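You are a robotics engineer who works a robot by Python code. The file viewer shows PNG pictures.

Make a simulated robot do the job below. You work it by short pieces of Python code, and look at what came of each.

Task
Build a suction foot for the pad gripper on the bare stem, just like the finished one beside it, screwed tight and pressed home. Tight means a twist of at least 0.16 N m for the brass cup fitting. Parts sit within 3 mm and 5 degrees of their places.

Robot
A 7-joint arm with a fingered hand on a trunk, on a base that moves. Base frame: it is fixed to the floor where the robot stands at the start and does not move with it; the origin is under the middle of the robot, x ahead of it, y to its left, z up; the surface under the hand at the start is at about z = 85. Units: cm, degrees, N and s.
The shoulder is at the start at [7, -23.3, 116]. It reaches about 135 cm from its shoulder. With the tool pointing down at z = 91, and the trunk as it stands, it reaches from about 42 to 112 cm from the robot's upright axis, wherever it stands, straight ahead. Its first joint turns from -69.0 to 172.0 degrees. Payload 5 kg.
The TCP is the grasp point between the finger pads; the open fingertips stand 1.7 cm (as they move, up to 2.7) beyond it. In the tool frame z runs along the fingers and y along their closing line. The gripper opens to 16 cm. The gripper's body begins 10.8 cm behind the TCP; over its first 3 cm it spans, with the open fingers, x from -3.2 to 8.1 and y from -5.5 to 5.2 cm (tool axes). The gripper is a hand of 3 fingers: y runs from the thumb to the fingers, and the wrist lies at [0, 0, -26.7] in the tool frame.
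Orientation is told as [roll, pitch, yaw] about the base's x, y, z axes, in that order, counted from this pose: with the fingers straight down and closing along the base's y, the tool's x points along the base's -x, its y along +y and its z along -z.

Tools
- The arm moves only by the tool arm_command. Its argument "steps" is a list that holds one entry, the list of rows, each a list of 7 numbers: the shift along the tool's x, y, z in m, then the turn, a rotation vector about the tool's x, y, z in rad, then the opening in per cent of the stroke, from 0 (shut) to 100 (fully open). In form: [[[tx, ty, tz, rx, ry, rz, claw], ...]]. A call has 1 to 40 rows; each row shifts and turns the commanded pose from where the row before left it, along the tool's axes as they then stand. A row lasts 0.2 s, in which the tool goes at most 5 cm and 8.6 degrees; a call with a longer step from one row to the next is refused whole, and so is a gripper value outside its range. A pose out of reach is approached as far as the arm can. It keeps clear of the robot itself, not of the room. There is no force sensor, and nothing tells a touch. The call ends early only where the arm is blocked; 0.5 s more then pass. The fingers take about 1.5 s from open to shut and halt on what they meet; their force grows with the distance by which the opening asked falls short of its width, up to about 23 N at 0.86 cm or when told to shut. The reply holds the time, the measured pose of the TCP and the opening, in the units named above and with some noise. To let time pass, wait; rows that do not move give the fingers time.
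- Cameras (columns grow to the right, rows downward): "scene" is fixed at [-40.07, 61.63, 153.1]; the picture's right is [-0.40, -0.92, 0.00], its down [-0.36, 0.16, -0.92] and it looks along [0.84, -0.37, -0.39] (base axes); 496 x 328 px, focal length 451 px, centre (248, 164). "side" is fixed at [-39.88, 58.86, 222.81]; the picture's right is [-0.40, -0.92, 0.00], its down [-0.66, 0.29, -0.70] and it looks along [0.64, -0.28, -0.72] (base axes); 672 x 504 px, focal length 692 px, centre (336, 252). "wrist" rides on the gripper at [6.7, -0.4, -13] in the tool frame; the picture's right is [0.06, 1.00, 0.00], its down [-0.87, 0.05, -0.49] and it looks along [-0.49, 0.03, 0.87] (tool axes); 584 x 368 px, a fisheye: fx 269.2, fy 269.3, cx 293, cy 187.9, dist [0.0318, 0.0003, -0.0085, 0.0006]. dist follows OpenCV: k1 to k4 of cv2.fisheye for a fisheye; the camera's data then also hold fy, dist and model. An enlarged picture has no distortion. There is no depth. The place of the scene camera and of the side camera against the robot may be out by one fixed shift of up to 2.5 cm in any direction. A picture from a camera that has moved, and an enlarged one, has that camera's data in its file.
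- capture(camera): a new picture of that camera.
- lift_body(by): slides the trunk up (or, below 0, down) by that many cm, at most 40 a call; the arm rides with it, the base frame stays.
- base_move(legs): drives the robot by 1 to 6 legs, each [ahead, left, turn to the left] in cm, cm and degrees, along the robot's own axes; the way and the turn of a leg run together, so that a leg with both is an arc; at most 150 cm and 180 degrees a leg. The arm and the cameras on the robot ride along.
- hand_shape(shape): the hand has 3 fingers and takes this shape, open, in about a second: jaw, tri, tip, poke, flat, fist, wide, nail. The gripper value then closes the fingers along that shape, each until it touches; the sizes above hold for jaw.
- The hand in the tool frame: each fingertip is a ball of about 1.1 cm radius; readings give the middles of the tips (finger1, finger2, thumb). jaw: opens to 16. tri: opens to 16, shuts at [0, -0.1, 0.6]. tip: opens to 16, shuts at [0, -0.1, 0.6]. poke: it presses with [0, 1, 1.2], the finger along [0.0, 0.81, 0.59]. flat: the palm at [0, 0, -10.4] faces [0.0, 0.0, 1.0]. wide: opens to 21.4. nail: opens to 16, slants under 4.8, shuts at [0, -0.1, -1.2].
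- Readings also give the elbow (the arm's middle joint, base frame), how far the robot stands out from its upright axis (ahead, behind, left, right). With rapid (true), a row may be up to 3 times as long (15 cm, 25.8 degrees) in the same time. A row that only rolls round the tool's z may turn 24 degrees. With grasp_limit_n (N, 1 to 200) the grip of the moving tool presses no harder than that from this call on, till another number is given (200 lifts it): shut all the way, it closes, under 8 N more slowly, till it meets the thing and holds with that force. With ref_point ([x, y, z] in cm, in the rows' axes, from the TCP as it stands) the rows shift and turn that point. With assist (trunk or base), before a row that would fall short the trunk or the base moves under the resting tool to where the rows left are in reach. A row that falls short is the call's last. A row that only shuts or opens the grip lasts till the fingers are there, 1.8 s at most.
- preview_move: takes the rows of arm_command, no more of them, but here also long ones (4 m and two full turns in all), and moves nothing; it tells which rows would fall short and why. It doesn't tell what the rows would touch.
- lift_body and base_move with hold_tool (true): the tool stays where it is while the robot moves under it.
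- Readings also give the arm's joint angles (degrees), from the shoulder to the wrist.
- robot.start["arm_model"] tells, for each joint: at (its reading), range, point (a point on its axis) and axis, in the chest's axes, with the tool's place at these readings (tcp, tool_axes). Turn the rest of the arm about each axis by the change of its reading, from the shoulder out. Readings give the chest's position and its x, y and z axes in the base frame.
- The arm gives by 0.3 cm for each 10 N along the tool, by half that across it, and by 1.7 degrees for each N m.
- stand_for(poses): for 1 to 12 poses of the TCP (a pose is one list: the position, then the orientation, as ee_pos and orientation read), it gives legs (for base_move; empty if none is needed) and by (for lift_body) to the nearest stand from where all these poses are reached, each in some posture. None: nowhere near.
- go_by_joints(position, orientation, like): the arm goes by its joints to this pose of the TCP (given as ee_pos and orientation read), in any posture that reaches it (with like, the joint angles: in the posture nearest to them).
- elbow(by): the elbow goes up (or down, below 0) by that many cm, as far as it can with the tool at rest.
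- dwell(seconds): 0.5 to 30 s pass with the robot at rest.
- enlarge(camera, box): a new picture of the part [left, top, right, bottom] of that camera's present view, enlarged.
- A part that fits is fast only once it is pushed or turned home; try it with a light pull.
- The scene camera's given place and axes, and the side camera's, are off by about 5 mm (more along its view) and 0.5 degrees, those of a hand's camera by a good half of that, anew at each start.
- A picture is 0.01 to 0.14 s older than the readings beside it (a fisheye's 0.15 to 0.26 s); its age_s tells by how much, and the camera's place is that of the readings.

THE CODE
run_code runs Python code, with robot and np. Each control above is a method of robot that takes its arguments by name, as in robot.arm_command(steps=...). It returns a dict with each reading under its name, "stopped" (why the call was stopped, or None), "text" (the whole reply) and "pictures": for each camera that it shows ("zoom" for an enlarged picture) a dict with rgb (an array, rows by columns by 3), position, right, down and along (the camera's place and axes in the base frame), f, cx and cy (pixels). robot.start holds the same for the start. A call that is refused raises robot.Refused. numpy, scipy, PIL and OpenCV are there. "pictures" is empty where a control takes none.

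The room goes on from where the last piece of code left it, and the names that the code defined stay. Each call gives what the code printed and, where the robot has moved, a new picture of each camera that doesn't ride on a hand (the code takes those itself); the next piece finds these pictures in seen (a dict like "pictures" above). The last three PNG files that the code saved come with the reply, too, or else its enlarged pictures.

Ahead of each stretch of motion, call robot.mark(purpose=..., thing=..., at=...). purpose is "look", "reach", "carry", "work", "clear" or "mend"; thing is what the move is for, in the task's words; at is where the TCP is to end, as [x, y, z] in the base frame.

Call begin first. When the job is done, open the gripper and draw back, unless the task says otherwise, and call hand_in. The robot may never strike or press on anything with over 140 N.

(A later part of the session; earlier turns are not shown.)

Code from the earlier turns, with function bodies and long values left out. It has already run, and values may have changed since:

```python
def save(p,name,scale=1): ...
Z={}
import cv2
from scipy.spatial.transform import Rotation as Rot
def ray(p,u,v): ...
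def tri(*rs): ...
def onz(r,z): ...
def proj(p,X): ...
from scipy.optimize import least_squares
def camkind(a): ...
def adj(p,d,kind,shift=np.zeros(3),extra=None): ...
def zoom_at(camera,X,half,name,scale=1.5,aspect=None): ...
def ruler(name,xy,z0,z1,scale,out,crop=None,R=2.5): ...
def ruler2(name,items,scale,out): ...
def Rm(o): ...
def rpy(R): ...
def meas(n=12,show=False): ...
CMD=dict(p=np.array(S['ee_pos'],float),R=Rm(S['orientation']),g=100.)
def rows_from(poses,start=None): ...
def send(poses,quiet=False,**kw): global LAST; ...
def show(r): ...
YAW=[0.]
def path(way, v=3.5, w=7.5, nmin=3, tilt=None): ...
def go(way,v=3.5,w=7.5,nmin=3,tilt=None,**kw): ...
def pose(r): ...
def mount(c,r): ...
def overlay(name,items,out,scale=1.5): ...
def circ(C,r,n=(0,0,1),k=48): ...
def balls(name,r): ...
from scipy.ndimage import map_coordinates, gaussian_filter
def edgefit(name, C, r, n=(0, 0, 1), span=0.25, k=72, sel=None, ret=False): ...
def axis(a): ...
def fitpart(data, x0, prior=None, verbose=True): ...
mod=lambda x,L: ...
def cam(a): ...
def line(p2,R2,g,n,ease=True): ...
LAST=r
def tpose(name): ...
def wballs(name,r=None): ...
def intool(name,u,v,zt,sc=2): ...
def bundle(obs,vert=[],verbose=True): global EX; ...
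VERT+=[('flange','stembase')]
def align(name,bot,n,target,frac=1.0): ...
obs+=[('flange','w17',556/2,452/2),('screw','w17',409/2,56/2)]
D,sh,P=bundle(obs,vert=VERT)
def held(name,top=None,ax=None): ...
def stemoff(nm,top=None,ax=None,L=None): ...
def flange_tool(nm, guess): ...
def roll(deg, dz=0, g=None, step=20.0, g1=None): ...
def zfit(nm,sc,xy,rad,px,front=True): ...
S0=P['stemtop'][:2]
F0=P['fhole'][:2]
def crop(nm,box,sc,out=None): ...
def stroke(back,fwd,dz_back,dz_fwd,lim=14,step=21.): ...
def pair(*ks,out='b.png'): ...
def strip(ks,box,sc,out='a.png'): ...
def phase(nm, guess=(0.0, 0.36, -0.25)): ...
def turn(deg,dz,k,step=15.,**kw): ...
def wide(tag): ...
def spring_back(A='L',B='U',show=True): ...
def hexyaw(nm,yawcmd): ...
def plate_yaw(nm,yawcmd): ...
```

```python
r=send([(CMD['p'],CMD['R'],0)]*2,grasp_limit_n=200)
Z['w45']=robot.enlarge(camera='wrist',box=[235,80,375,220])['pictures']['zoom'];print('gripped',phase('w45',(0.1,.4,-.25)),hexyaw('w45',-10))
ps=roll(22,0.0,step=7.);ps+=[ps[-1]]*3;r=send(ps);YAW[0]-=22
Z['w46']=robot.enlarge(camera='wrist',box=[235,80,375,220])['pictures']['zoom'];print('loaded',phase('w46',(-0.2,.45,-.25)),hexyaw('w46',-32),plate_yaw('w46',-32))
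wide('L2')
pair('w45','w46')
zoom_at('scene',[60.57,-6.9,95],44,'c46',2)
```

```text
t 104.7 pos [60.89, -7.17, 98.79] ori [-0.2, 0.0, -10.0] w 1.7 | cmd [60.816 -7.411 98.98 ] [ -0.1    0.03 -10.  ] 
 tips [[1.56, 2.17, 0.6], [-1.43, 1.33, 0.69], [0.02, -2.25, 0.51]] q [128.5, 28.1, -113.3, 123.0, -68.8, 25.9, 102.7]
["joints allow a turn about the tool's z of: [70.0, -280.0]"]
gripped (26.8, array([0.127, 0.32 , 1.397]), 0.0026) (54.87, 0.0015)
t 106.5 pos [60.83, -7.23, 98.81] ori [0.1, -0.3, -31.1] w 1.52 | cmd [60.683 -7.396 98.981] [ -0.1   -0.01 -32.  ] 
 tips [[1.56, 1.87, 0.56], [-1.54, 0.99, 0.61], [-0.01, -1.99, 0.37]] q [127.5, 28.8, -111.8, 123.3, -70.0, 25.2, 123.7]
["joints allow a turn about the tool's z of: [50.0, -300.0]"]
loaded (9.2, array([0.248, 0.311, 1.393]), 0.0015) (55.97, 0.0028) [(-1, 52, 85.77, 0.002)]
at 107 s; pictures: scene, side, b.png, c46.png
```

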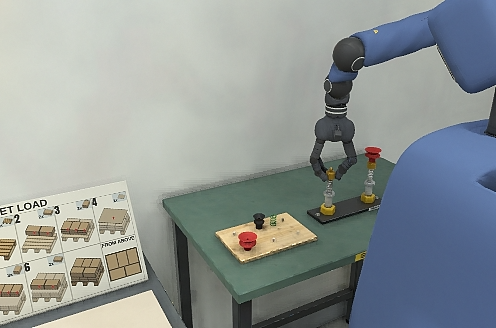

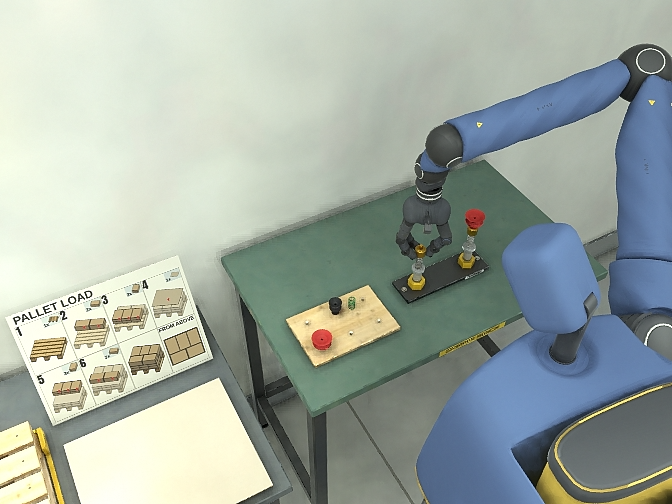

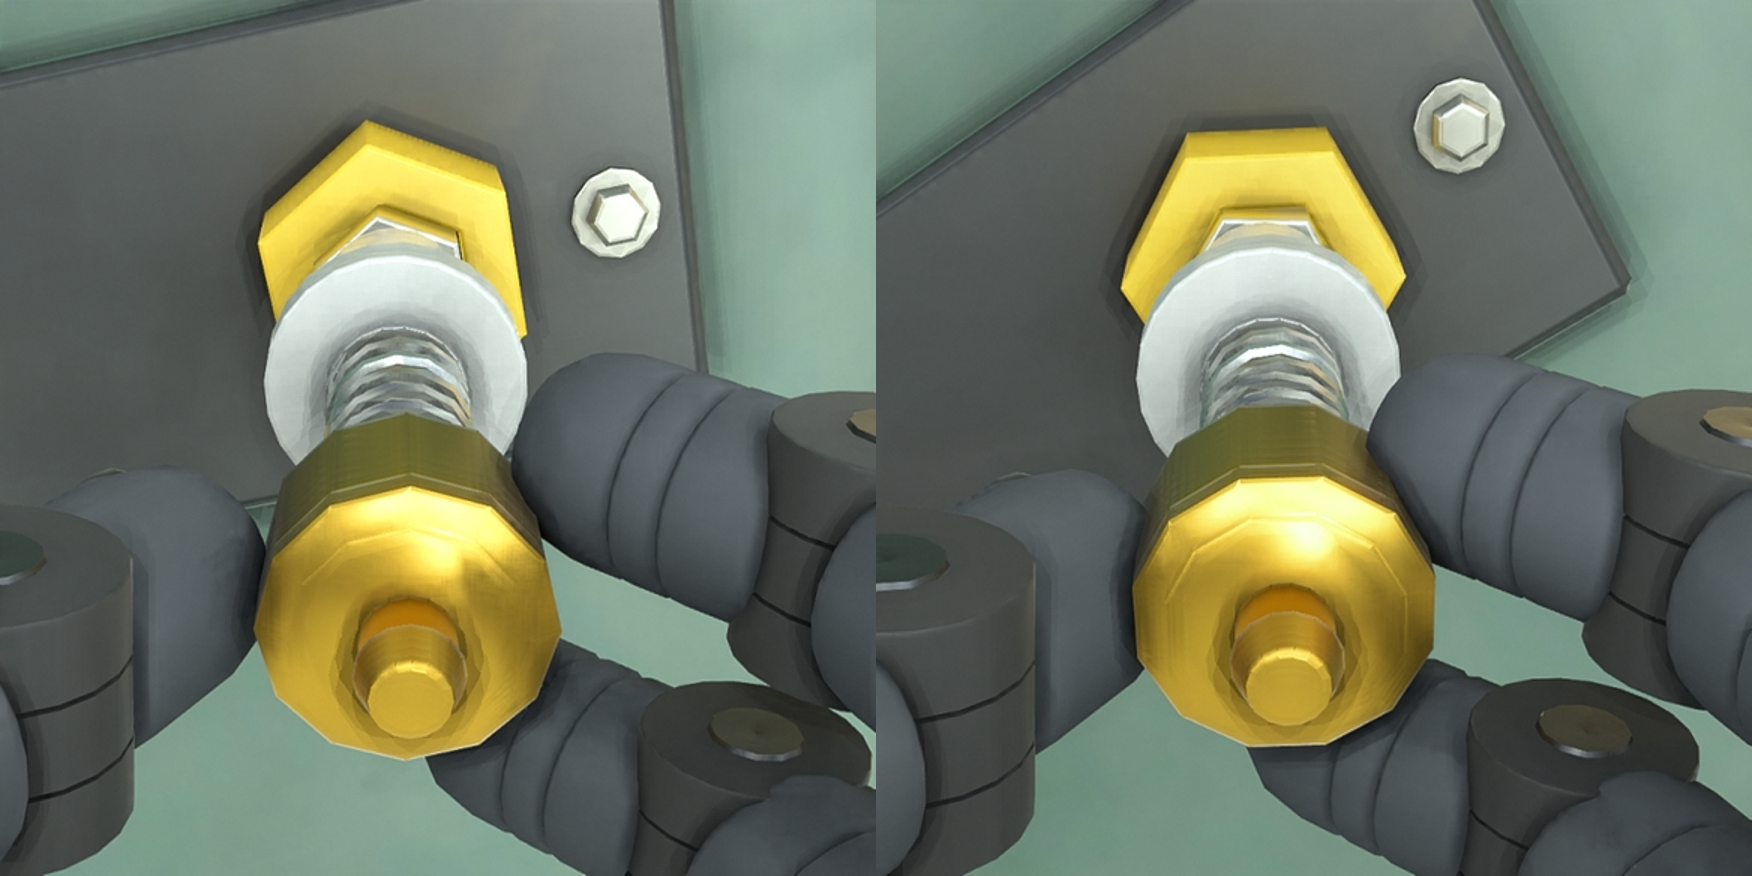

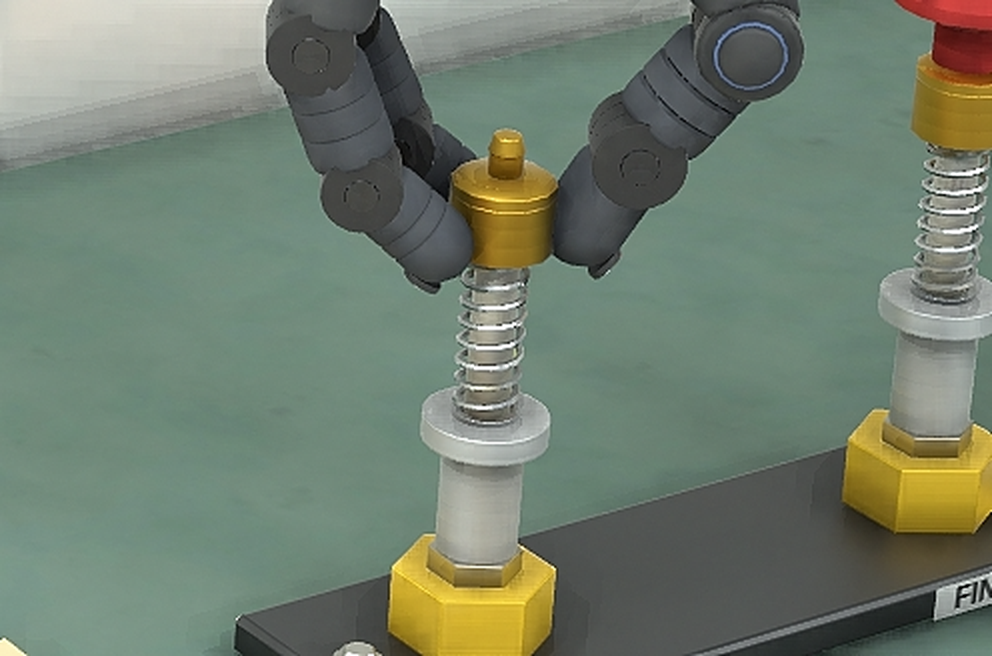

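```python
robot.mark(purpose='clear',thing='brass cup fitting',at=[60.7,-7.4,103.5])
r=send([(CMD['p'],CMD['R'],27)],quiet=True)
robot.mark(purpose='reach',thing='red suction cup',at=[52,23.2,89.3])
x,y,_=CMD['p']
r=go([([x,y,101.8],-32,30),([60,-5,104.3],-26,36),([54,15,100],0,44),([52.0,23.15,94.2],12,44)],v=3.2,tilt=[0,0])
Z['w47']=robot.enlarge(camera='wrist',box=[195,60,395,260])['pictures']['zoom']
CU=lambda X:[(circ(X,.3),'cyan'),(circ(X+[0,0,.7],2.5),'cyan')]
overlay('w47',CU(P['redhole'])+wballs('w47'),'b.png',2)
zoom_at('scene',[60.57,-6.9,96],40,'c47s',2)
zoom_at('scene',P['redhole']+[0,0,1],30,'c47',2)
```

```text
t 111.1 pos [51.83, 23.44, 94.16] ori [0.0, -0.1, 11.9] w 6.94 | cmd [52.   23.15 94.2 ] [ 0.  0. 12.] 
 tips [[1.46, 4.49, 0.67], [-1.47, 4.56, 0.69], [-0.02, -4.76, 0.52]] q [124.9, -3.0, -106.0, 112.6, -59.9, 25.2, 105.5]
["joints allow a turn about the tool's z of: [70.0, -230.0]"]
at 111 s; pictures: scene, side, b.png, c47s.png, c47.png
```

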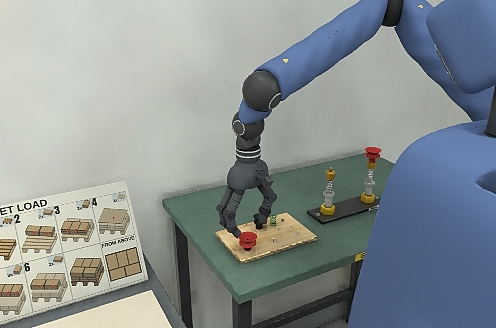

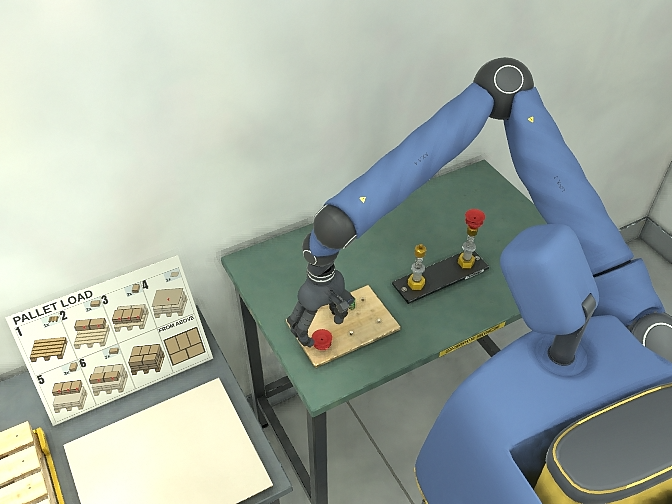

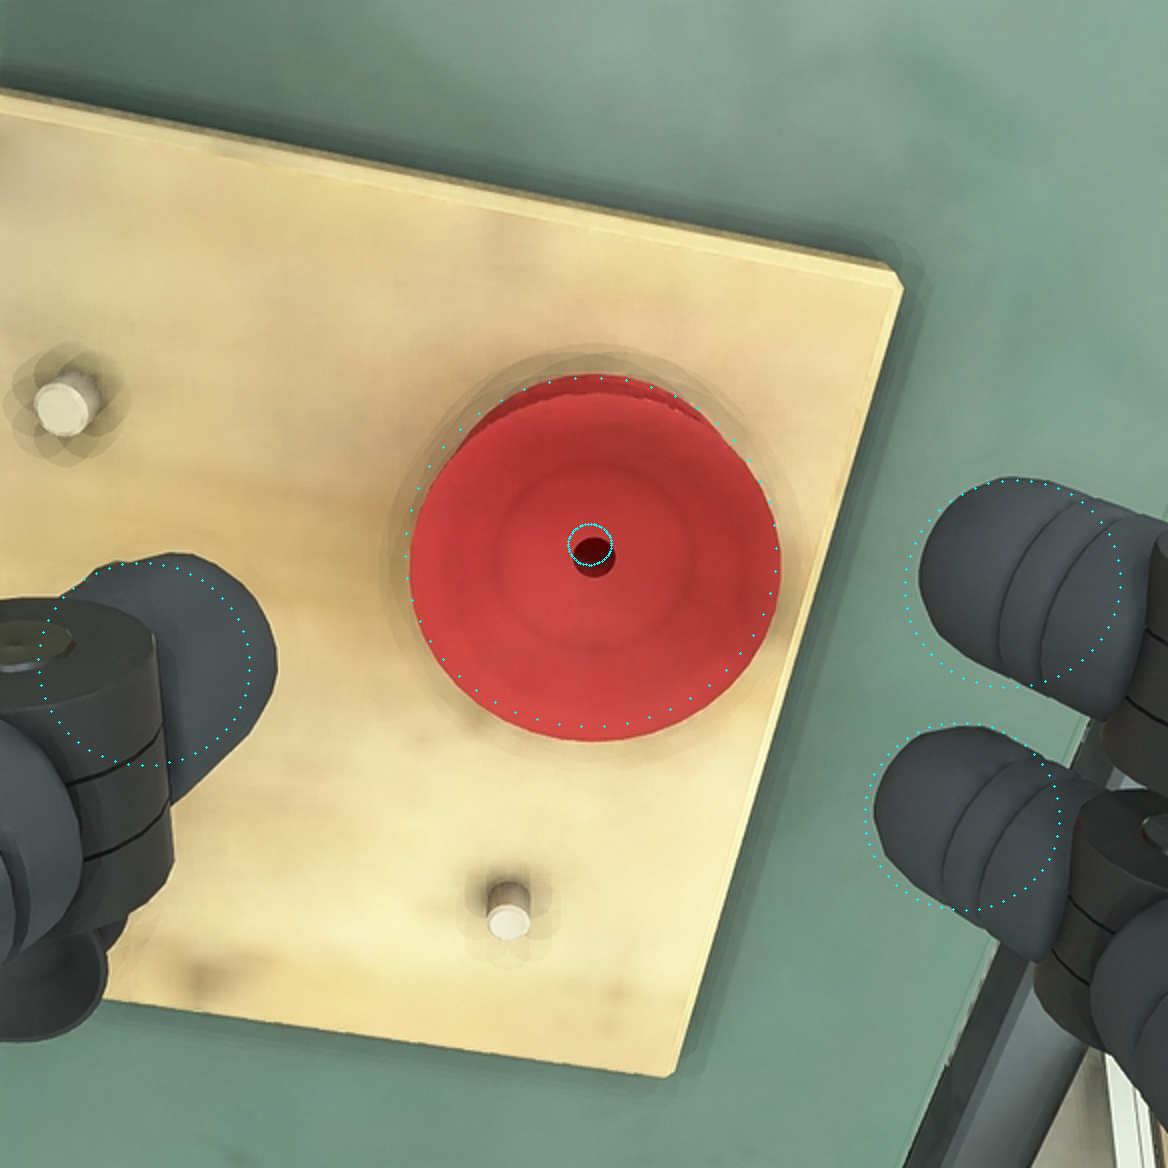

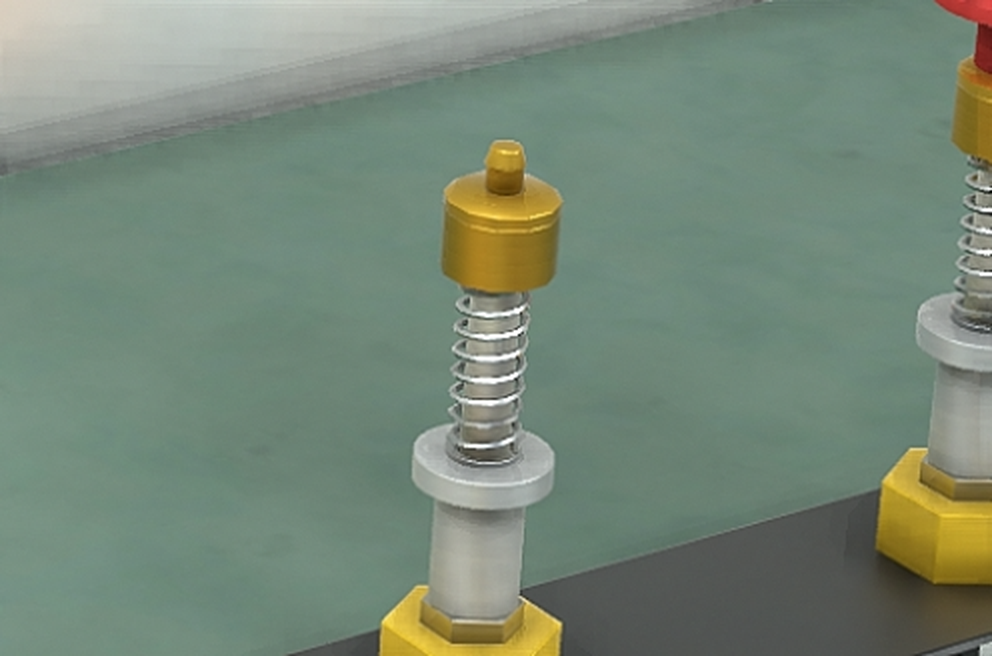

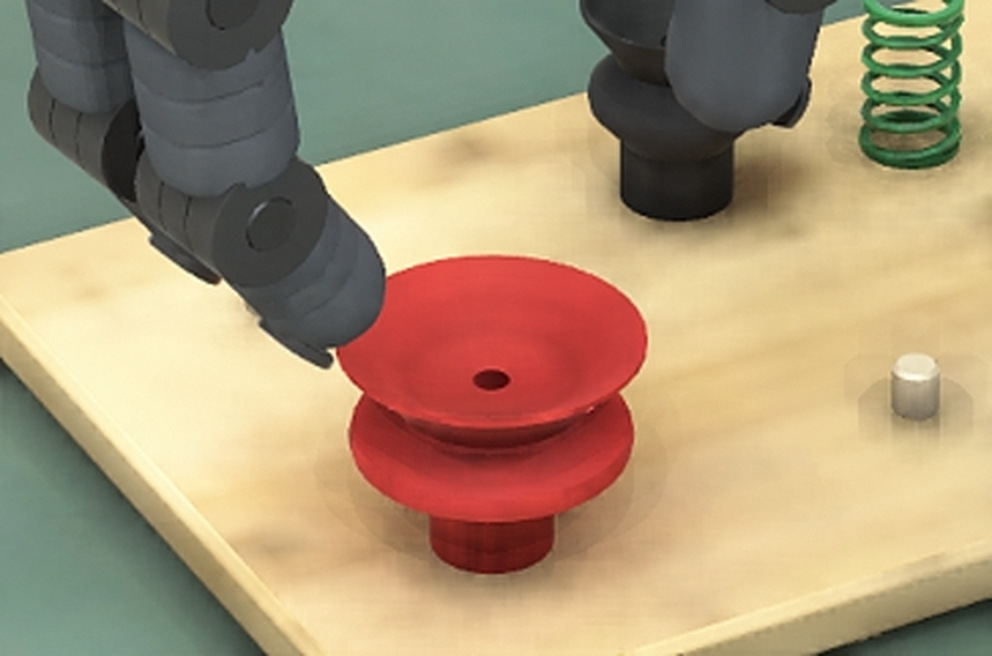

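```python
p,R=tpose('w47');c=intool('w47',594,557,p[2]-P['redhole'][2]);print('cup hole in tool',c,p)
q=CMD['p']+CMD['R']@[c[0]-0.0,c[1]-0.22,0];q[2]=89.3
ps,y=path([(q,12,39)],v=2.0);ps.append(ps[-1]);r=send(ps)
Z['w48']=robot.enlarge(camera='wrist',box=[195,80,395,280])['pictures']['zoom']
overlay('w48',CU(P['redhole'])+wballs('w48'),'b.png',2)
zoom_at('scene',P['redhole'],30,'c48',2);overlay('c48',balls('c48',LAST),'c48.png',2)
```

```text
cup hole in tool [-0.264  0.229  5.158] [51.772 23.264 94.137]
t 112.4 pos [52.24, 23.41, 89.17] ori [0.1, -0.1, 11.9] w 6.28 | cmd [52.257 23.214 89.3  ] [ 0.  0. 12.] 
 tips [[1.49, 4.2, 0.65], [-1.51, 4.23, 0.76], [0.01, -4.35, 0.58]] q [121.5, -4.3, -108.8, 112.6, -58.5, 20.9, 105.7]
["joints allow a turn about the tool's z of: [70.0, -210.0]"]
at 112 s; pictures: scene, side, b.png, c48.png
```

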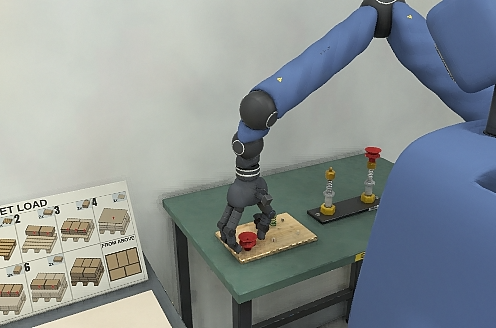

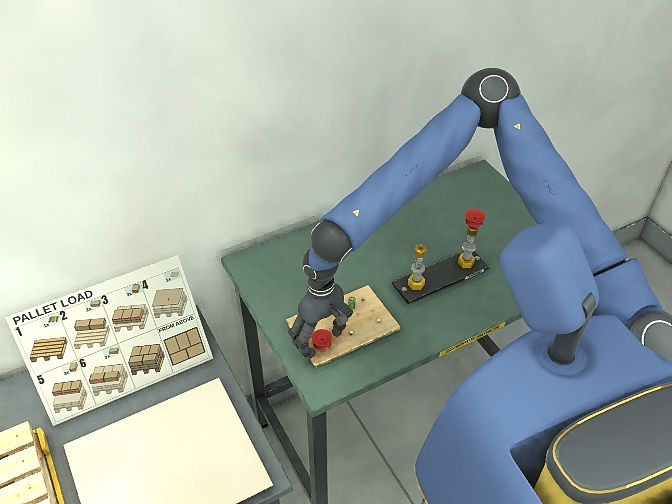

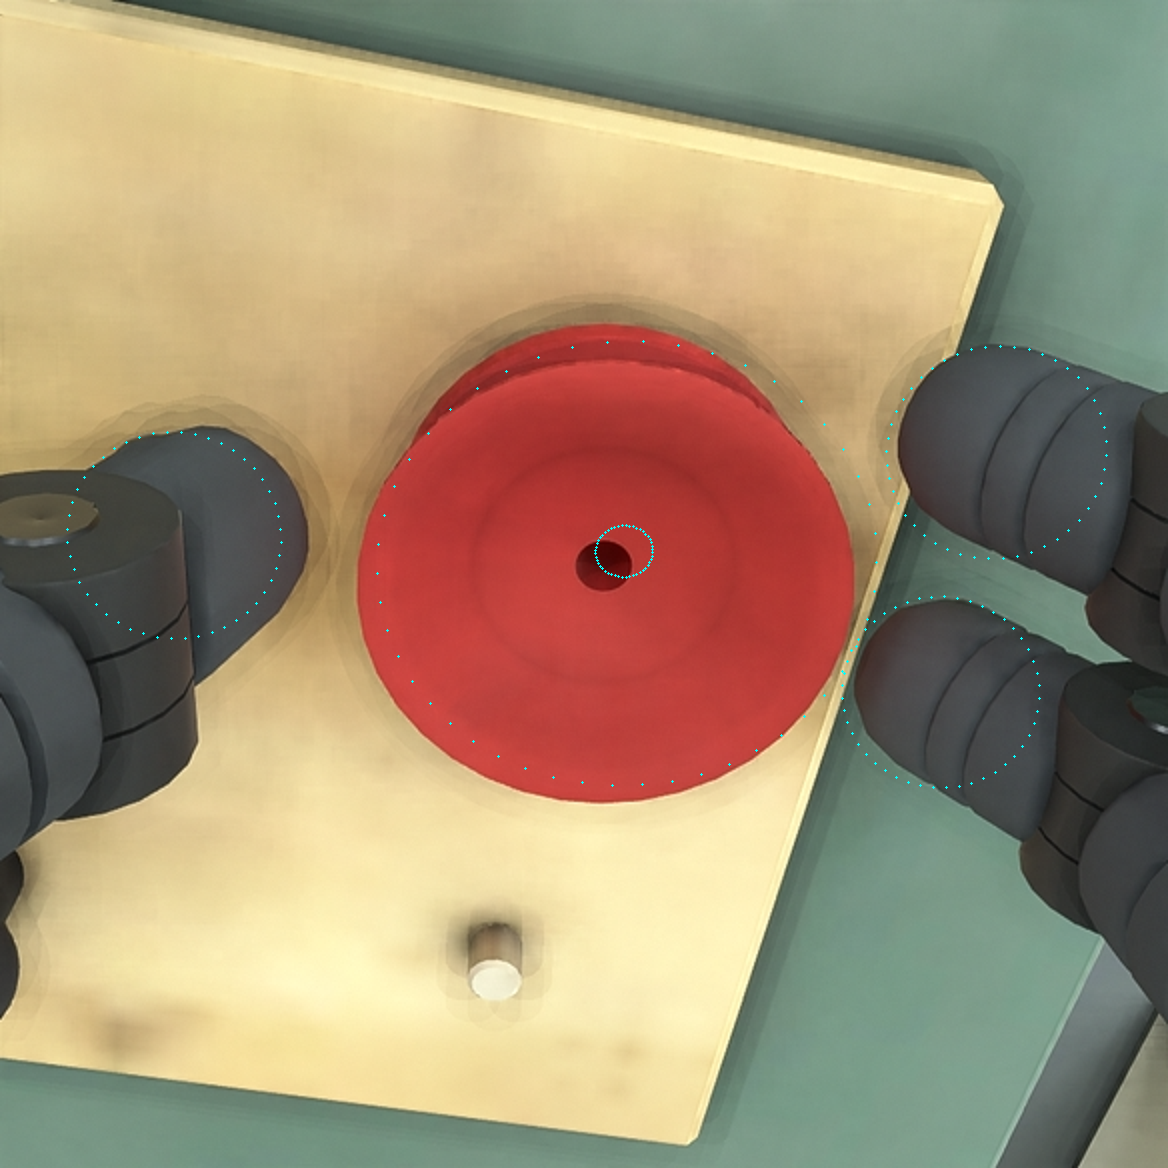

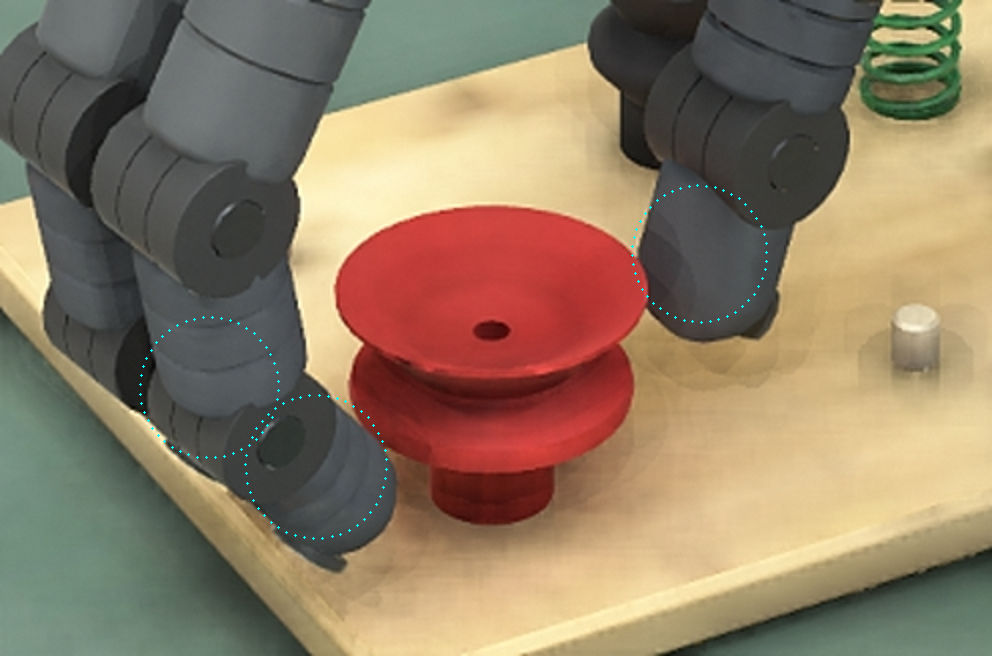

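```python
dc=[('w48',2,'circ',0,2.5,[(359,585),(854,585),(606,361),(606,802),(430,745),(783,740),(440,420),(772,420)]),('w48',2,'pt',0.7,0,[(604,565)])]
p,R=tpose('w48')
xc=fitpart(dc,np.array([*(P['redhole']+[0,0,.7]),0,0]),prior=(np.array([*(P['redhole']+[0,0,.7]),0,0]),np.array([5,5,5,.1,.1])))
ct=R.T@(xc[:3]-p);print('lip centre in tool',ct)
```

```text
fit [52.048 23.277 89.759  0.001 -0.002] rms 0.024 [-0.03 -0.01  0.   -0.    0.04  0.04 -0.01 -0.03 -0.02  0.06  0.    0.   -0.    0.    0.   -0.  ]
lip centre in tool [ 0.133  0.21  -0.557]
at 112 s; pictures: none, as the robot has not moved
```

```python
p1=CMD['p']+CMD['R']@[0.09,0.0,-0.15]
r=send([(p1,CMD['R'],37),(p1,CMD['R'],0),(p1,CMD['R'],0),(p1,CMD['R'],0)],grasp_limit_n=12)
Z['w49']=robot.enlarge(camera='wrist',box=[195,80,395,280])['pictures']['zoom']
overlay('w49',wballs('w49'),'b.png',2)
zoom_at('scene',P['redhole'],30,'c49',2)
```

```text
t 114.4 pos [51.99, 23.34, 89.28] ori [0.1, -0.1, 11.9] w 3.62 | cmd [52.169 23.195 89.45 ] [ 0.  0. 12.] 
 tips [[1.49, 2.97, 0.59], [-1.52, 2.82, 0.59], [-0.04, -3.03, 0.46]] q [121.6, -4.3, -108.7, 112.7, -58.6, 20.9, 105.8]
["joints allow a turn about the tool's z of: [70.0, -210.0]"]
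at 114 s; pictures: scene, side, b.png, c49.png
```

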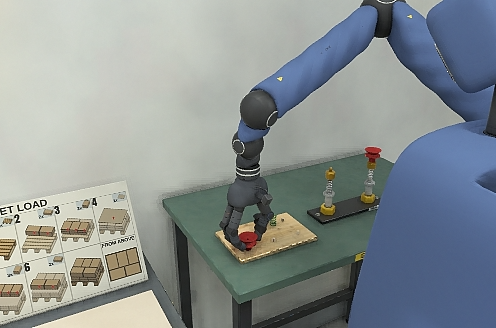

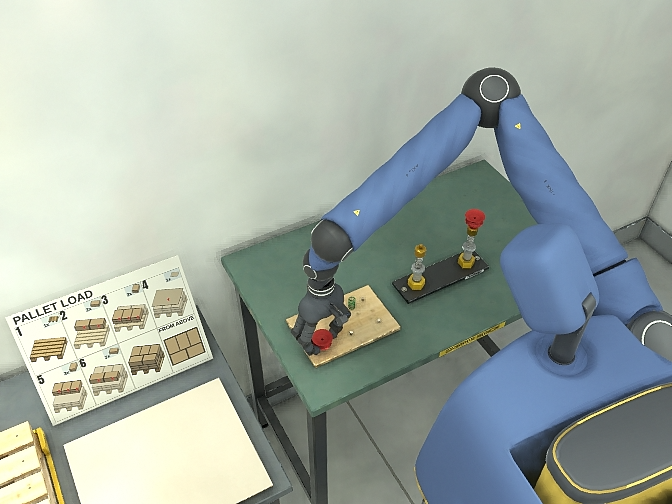

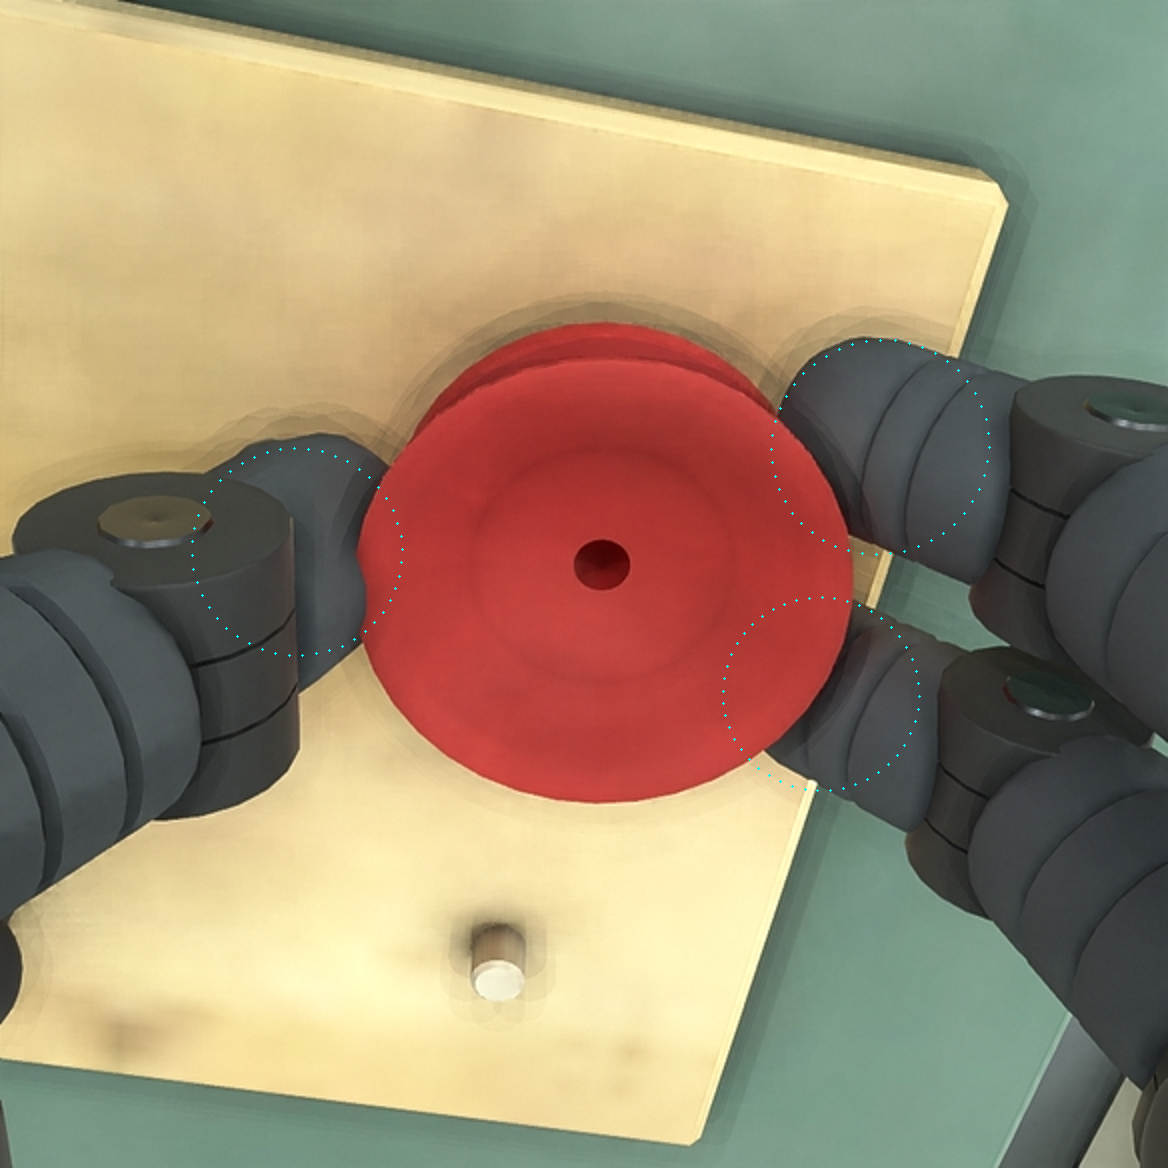

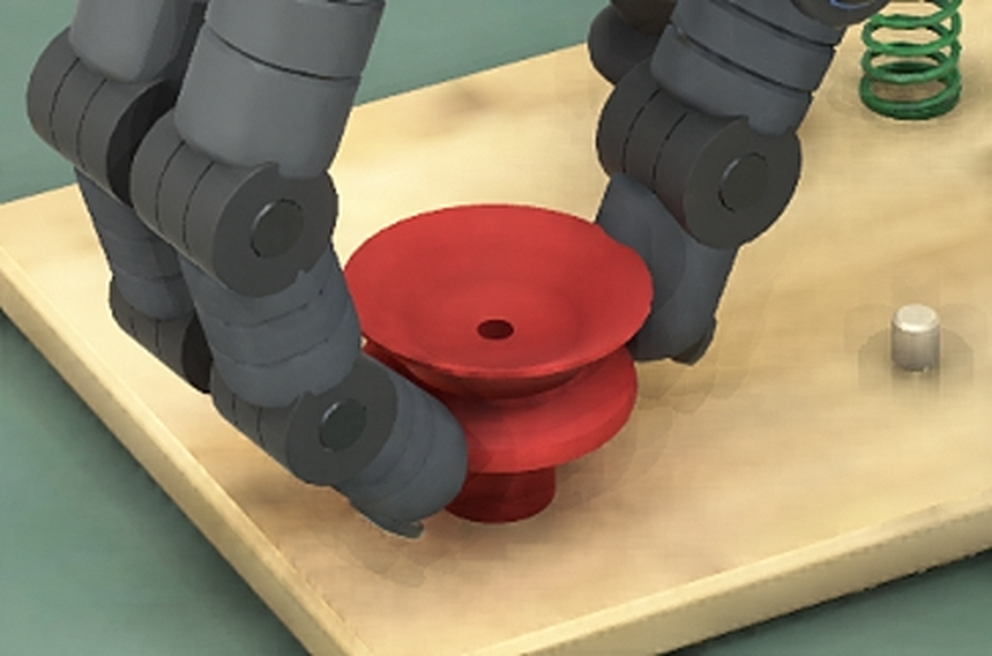

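```python
robot.mark(purpose='carry',thing='red suction cup',at=[60.9,-7.2,102.8])
x,y,_=CMD['p']
ps,yw=path([([x,y,92],12,0),([54,17,100.5],12,0),([59,0,105.8],12,0),([60.9,-7.2,105.0],12,0)],v=2.8);ps+=[ps[-1]];r=send(ps)
zoom_at('scene',[60.57,-6.9,102],26,'c50',2)
zoom_at('side',[60.57,-6.9,102],36,'s50',1.5)
Z['w50']=robot.enlarge(camera='wrist',box=[215,70,385,240])['pictures']['zoom'];save(Z['w50'],'b.png',2)
```

```text
t 118.1 pos [60.97, -7.03, 104.78] ori [0.2, -0.1, 11.9] w 3.67 | cmd [ 60.9  -7.2 105. ] [ 0.  0. 12.] 
 tips [[1.5, 2.77, 0.54], [-1.52, 2.82, 0.59], [-0.04, -3.03, 0.46]] q [135.8, 27.4, -115.6, 121.2, -66.6, 32.6, 79.6]
["joints allow a turn about the tool's z of: [90.0, -260.0]"]
at 118 s; pictures: scene, side, c50.png, s50.png, b.png
```

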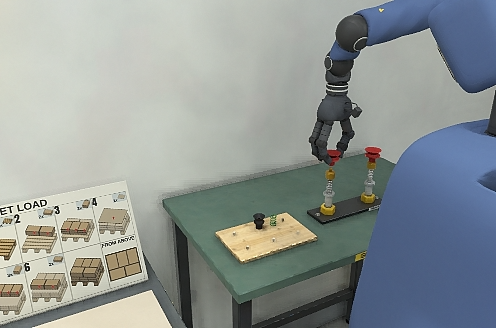

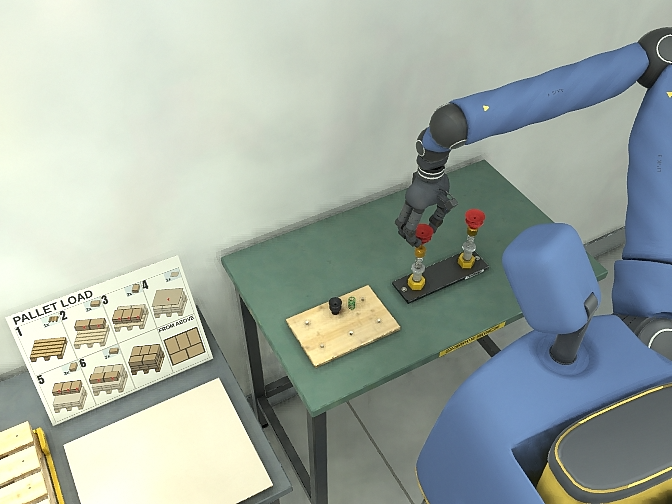

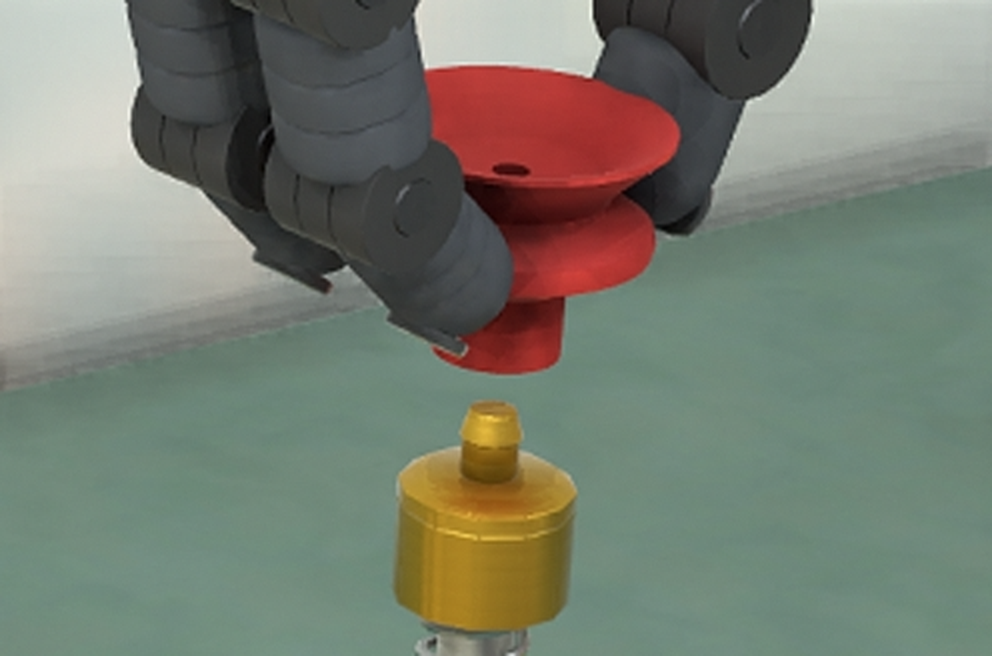

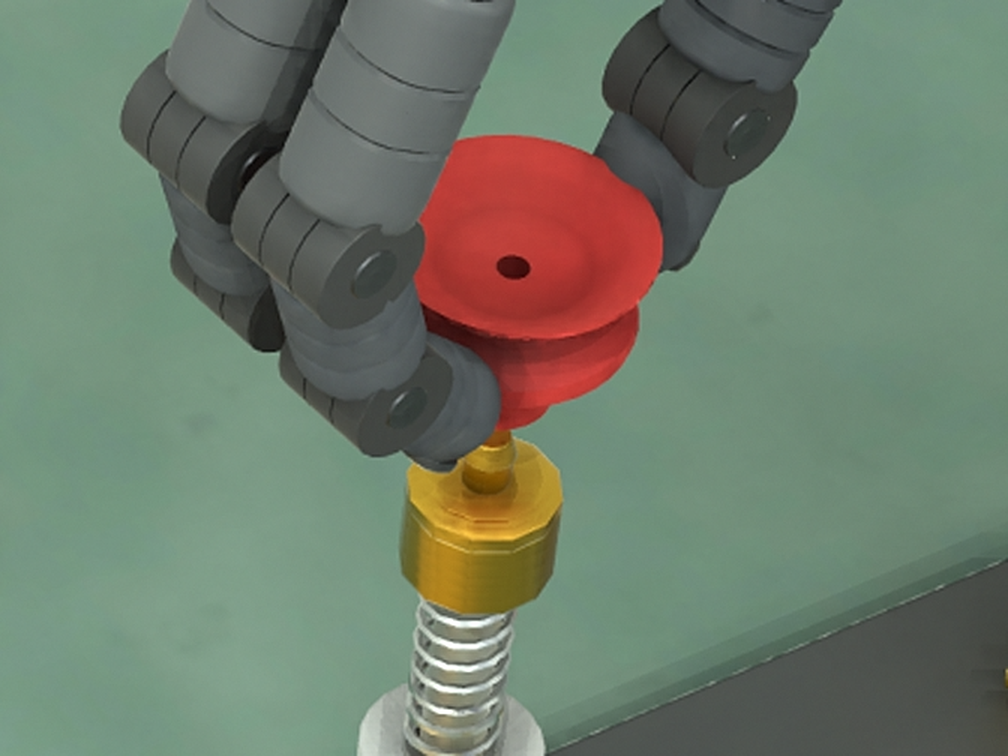

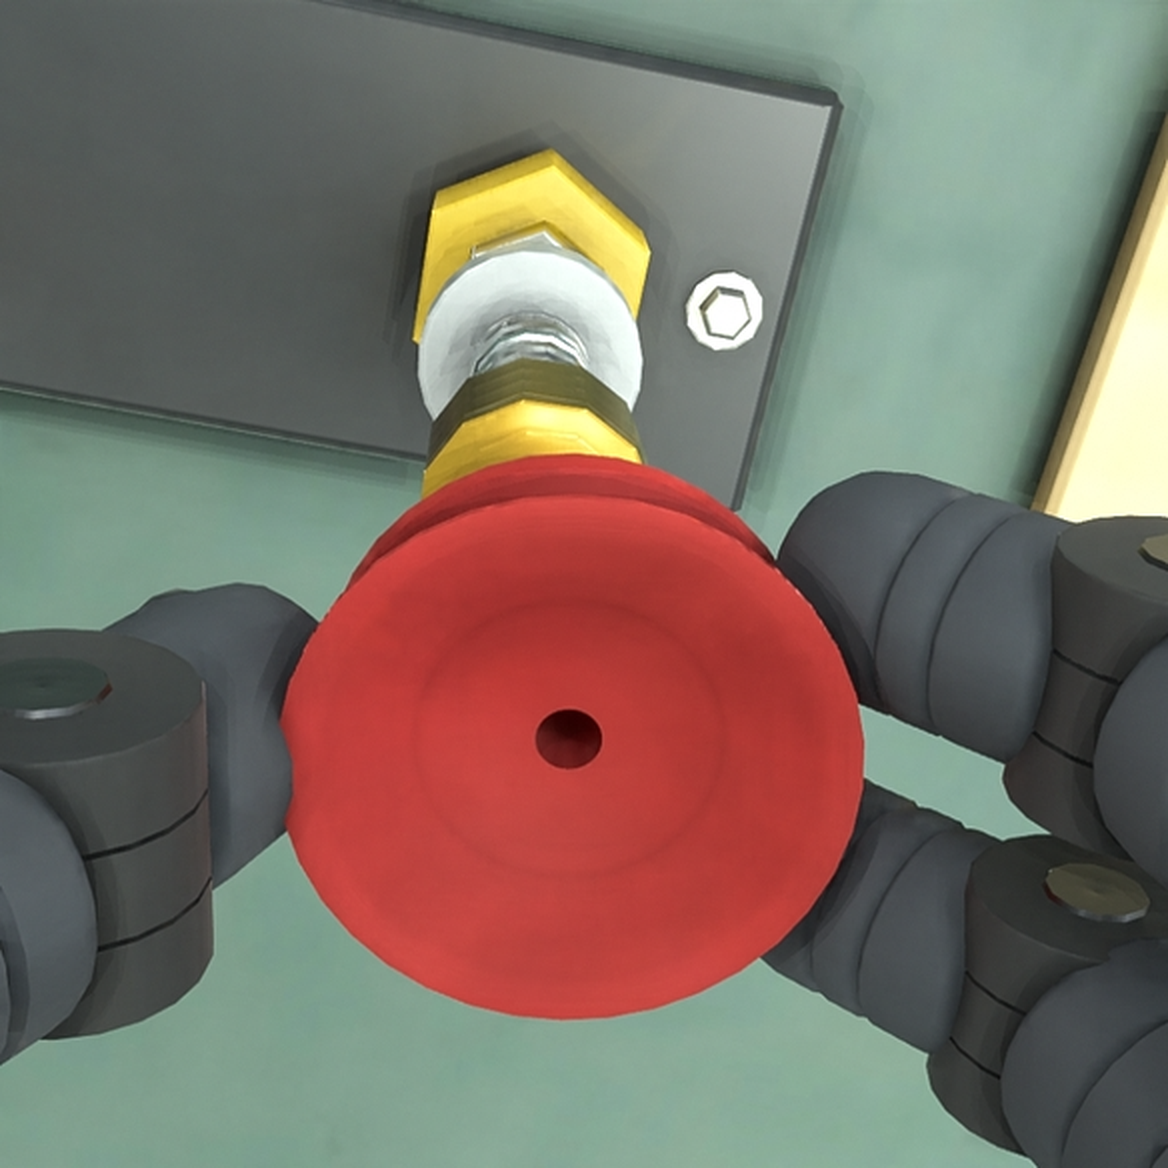

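```python
obs+=[('flange','w50',530/2,360/2),('screw','w50',727/2,313/2),('redhole','w47',594/2,557/2),('redhole','w48',604/2,565/2),('peg1','w47',64/2,408/2),
 ('cuph','w50',569/2,739/2),('cuph','c50',511/2,170/2),('cuph','s50',514/1.5,267/1.5)]
D,sh,P=bundle(obs,vert=VERT);S0=P['stemtop'][:2];F0=P['fhole'][:2];print('cup hole',P['cuph'])
dc=[('w50',2,'circ',0,2.5,[(863,755),(571,496),(571,1019),(340,915),(800,920),(350,597),(790,590)]),('w50',2,'pt',0.72,0,[(569,739)]),
('c50',2,'pt',0.72,0,[(511,170)]),('s50',1.5,'pt',0.72,0,[(514,267)]),('c50',2,'circ',0,2.5,[(680,135),(490,66),(600,79),(540,185)]),('s50',1.5,'circ',0,2.5,[(662,245),(505,135),(525,338),(620,311)]),
('c50',2,'circ',3.72,1.0,[(505,374),(470,370),(545,370)]),('c50',2,'side',3.72,1.0,[(560,355),(433,350),(564,305)]),('s50',1.5,'circ',3.72,1.0,[(510,429),(535,421)])]
xc=fitpart(dc,np.array([*(P['cuph']+[0,0,.7]),0,0]))
p,R=tpose('w50');n=axis(xc[3:]);bot=xc[:3]-3.72*n
print('barb',zfit('c50',2,S0,0,[(491,409)]),'lateral check',proj(cam('c50'),[[*S0,100.58]])*2)
BARB=np.array([*S0,100.58]);print('lip in tool',R.T@(xc[:3]-p),'axis',R.T@n,'bottom',bot,'off',bot-BARB)
CM=[(0,2.5),(.72,.3),(3.72,1.0)]
ex=[(circ(BARB,.35),'lime'),(circ(BARB-[0,0,1.25],1.37),'lime'),(circ(BARB-[0,0,3.2],1.37),'lime')]
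overlay('c50',[(a,'cyan') for a,_ in mod(xc,CM)]+ex,'a.png',2);overlay('s50',[(a,'cyan') for a,_ in mod(xc,CM)]+ex,'c.png',1.5);overlay('w50',[(a,'cyan') for a,_ in mod(xc,CM)]+ex,'b.png',2)
```

```text
cost 86.9 D {'wrist': array([-0.246, -0.097, -0.443, -0.173,  0.239,  0.038]), 'scene': array([ 0.196,  0.1  , -0.496,  0.27 , -0.328, -0.074]), 'side': array([-0.348, -0.024,  0.171, -0.245,  0.356, -0.033])} sh [-0.729  1.814 -0.431] sd wrist [0.047 0.065 0.089 0.1   0.097 0.107]
brass [53.584 11.638 89.129] [0.039 0.041 0.088]
bush [59.872 24.088 89.977] [0.048 0.049 0.077]
fhole [ 61.989 -22.924 102.643] [0.059 0.053 0.138]
ftop [ 61.993 -22.923 103.369] [0.064 0.057 0.139]
redhole [51.886 23.388 88.986] [0.046 0.047 0.086]
spr [61.276  8.12  90.744] [0.037 0.039 0.089]
sprbot [61.268  8.111 85.93 ] [0.046 0.043 0.099]
stembase [60.547 -6.995 88.621] [0.04  0.038 0.106]
stemtop [60.569 -6.963 98.839] [0.039 0.039 0.105]
cup hole [ 60.605  -6.886 104.82 ]
fit [ 60.657  -6.895 105.485   0.505   0.795] rms 0.062 [ 0.04 -0.03  0.09 -0.04  0.11 -0.1  -0.05  0.1  -0.03  0.04  0.01  0.08 -0.09 -0.1   0.01 -0.1   0.09 -0.01  0.01  0.04  0.08  0.06 -0.04 -0.02
  0.06  0.05  0.08 -0.02 -0.03 -0.01 -0.02 -0.01]
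barb [100.701] lateral check [[494.05  416.389]]
lip in tool [ 0.23   0.129 -0.533] axis [-0.015  0.021 -1.   ] bottom [ 60.625  -6.946 101.765] off [0.056 0.017 1.185]
at 118 s; pictures: a.png, c.png, b.png
```

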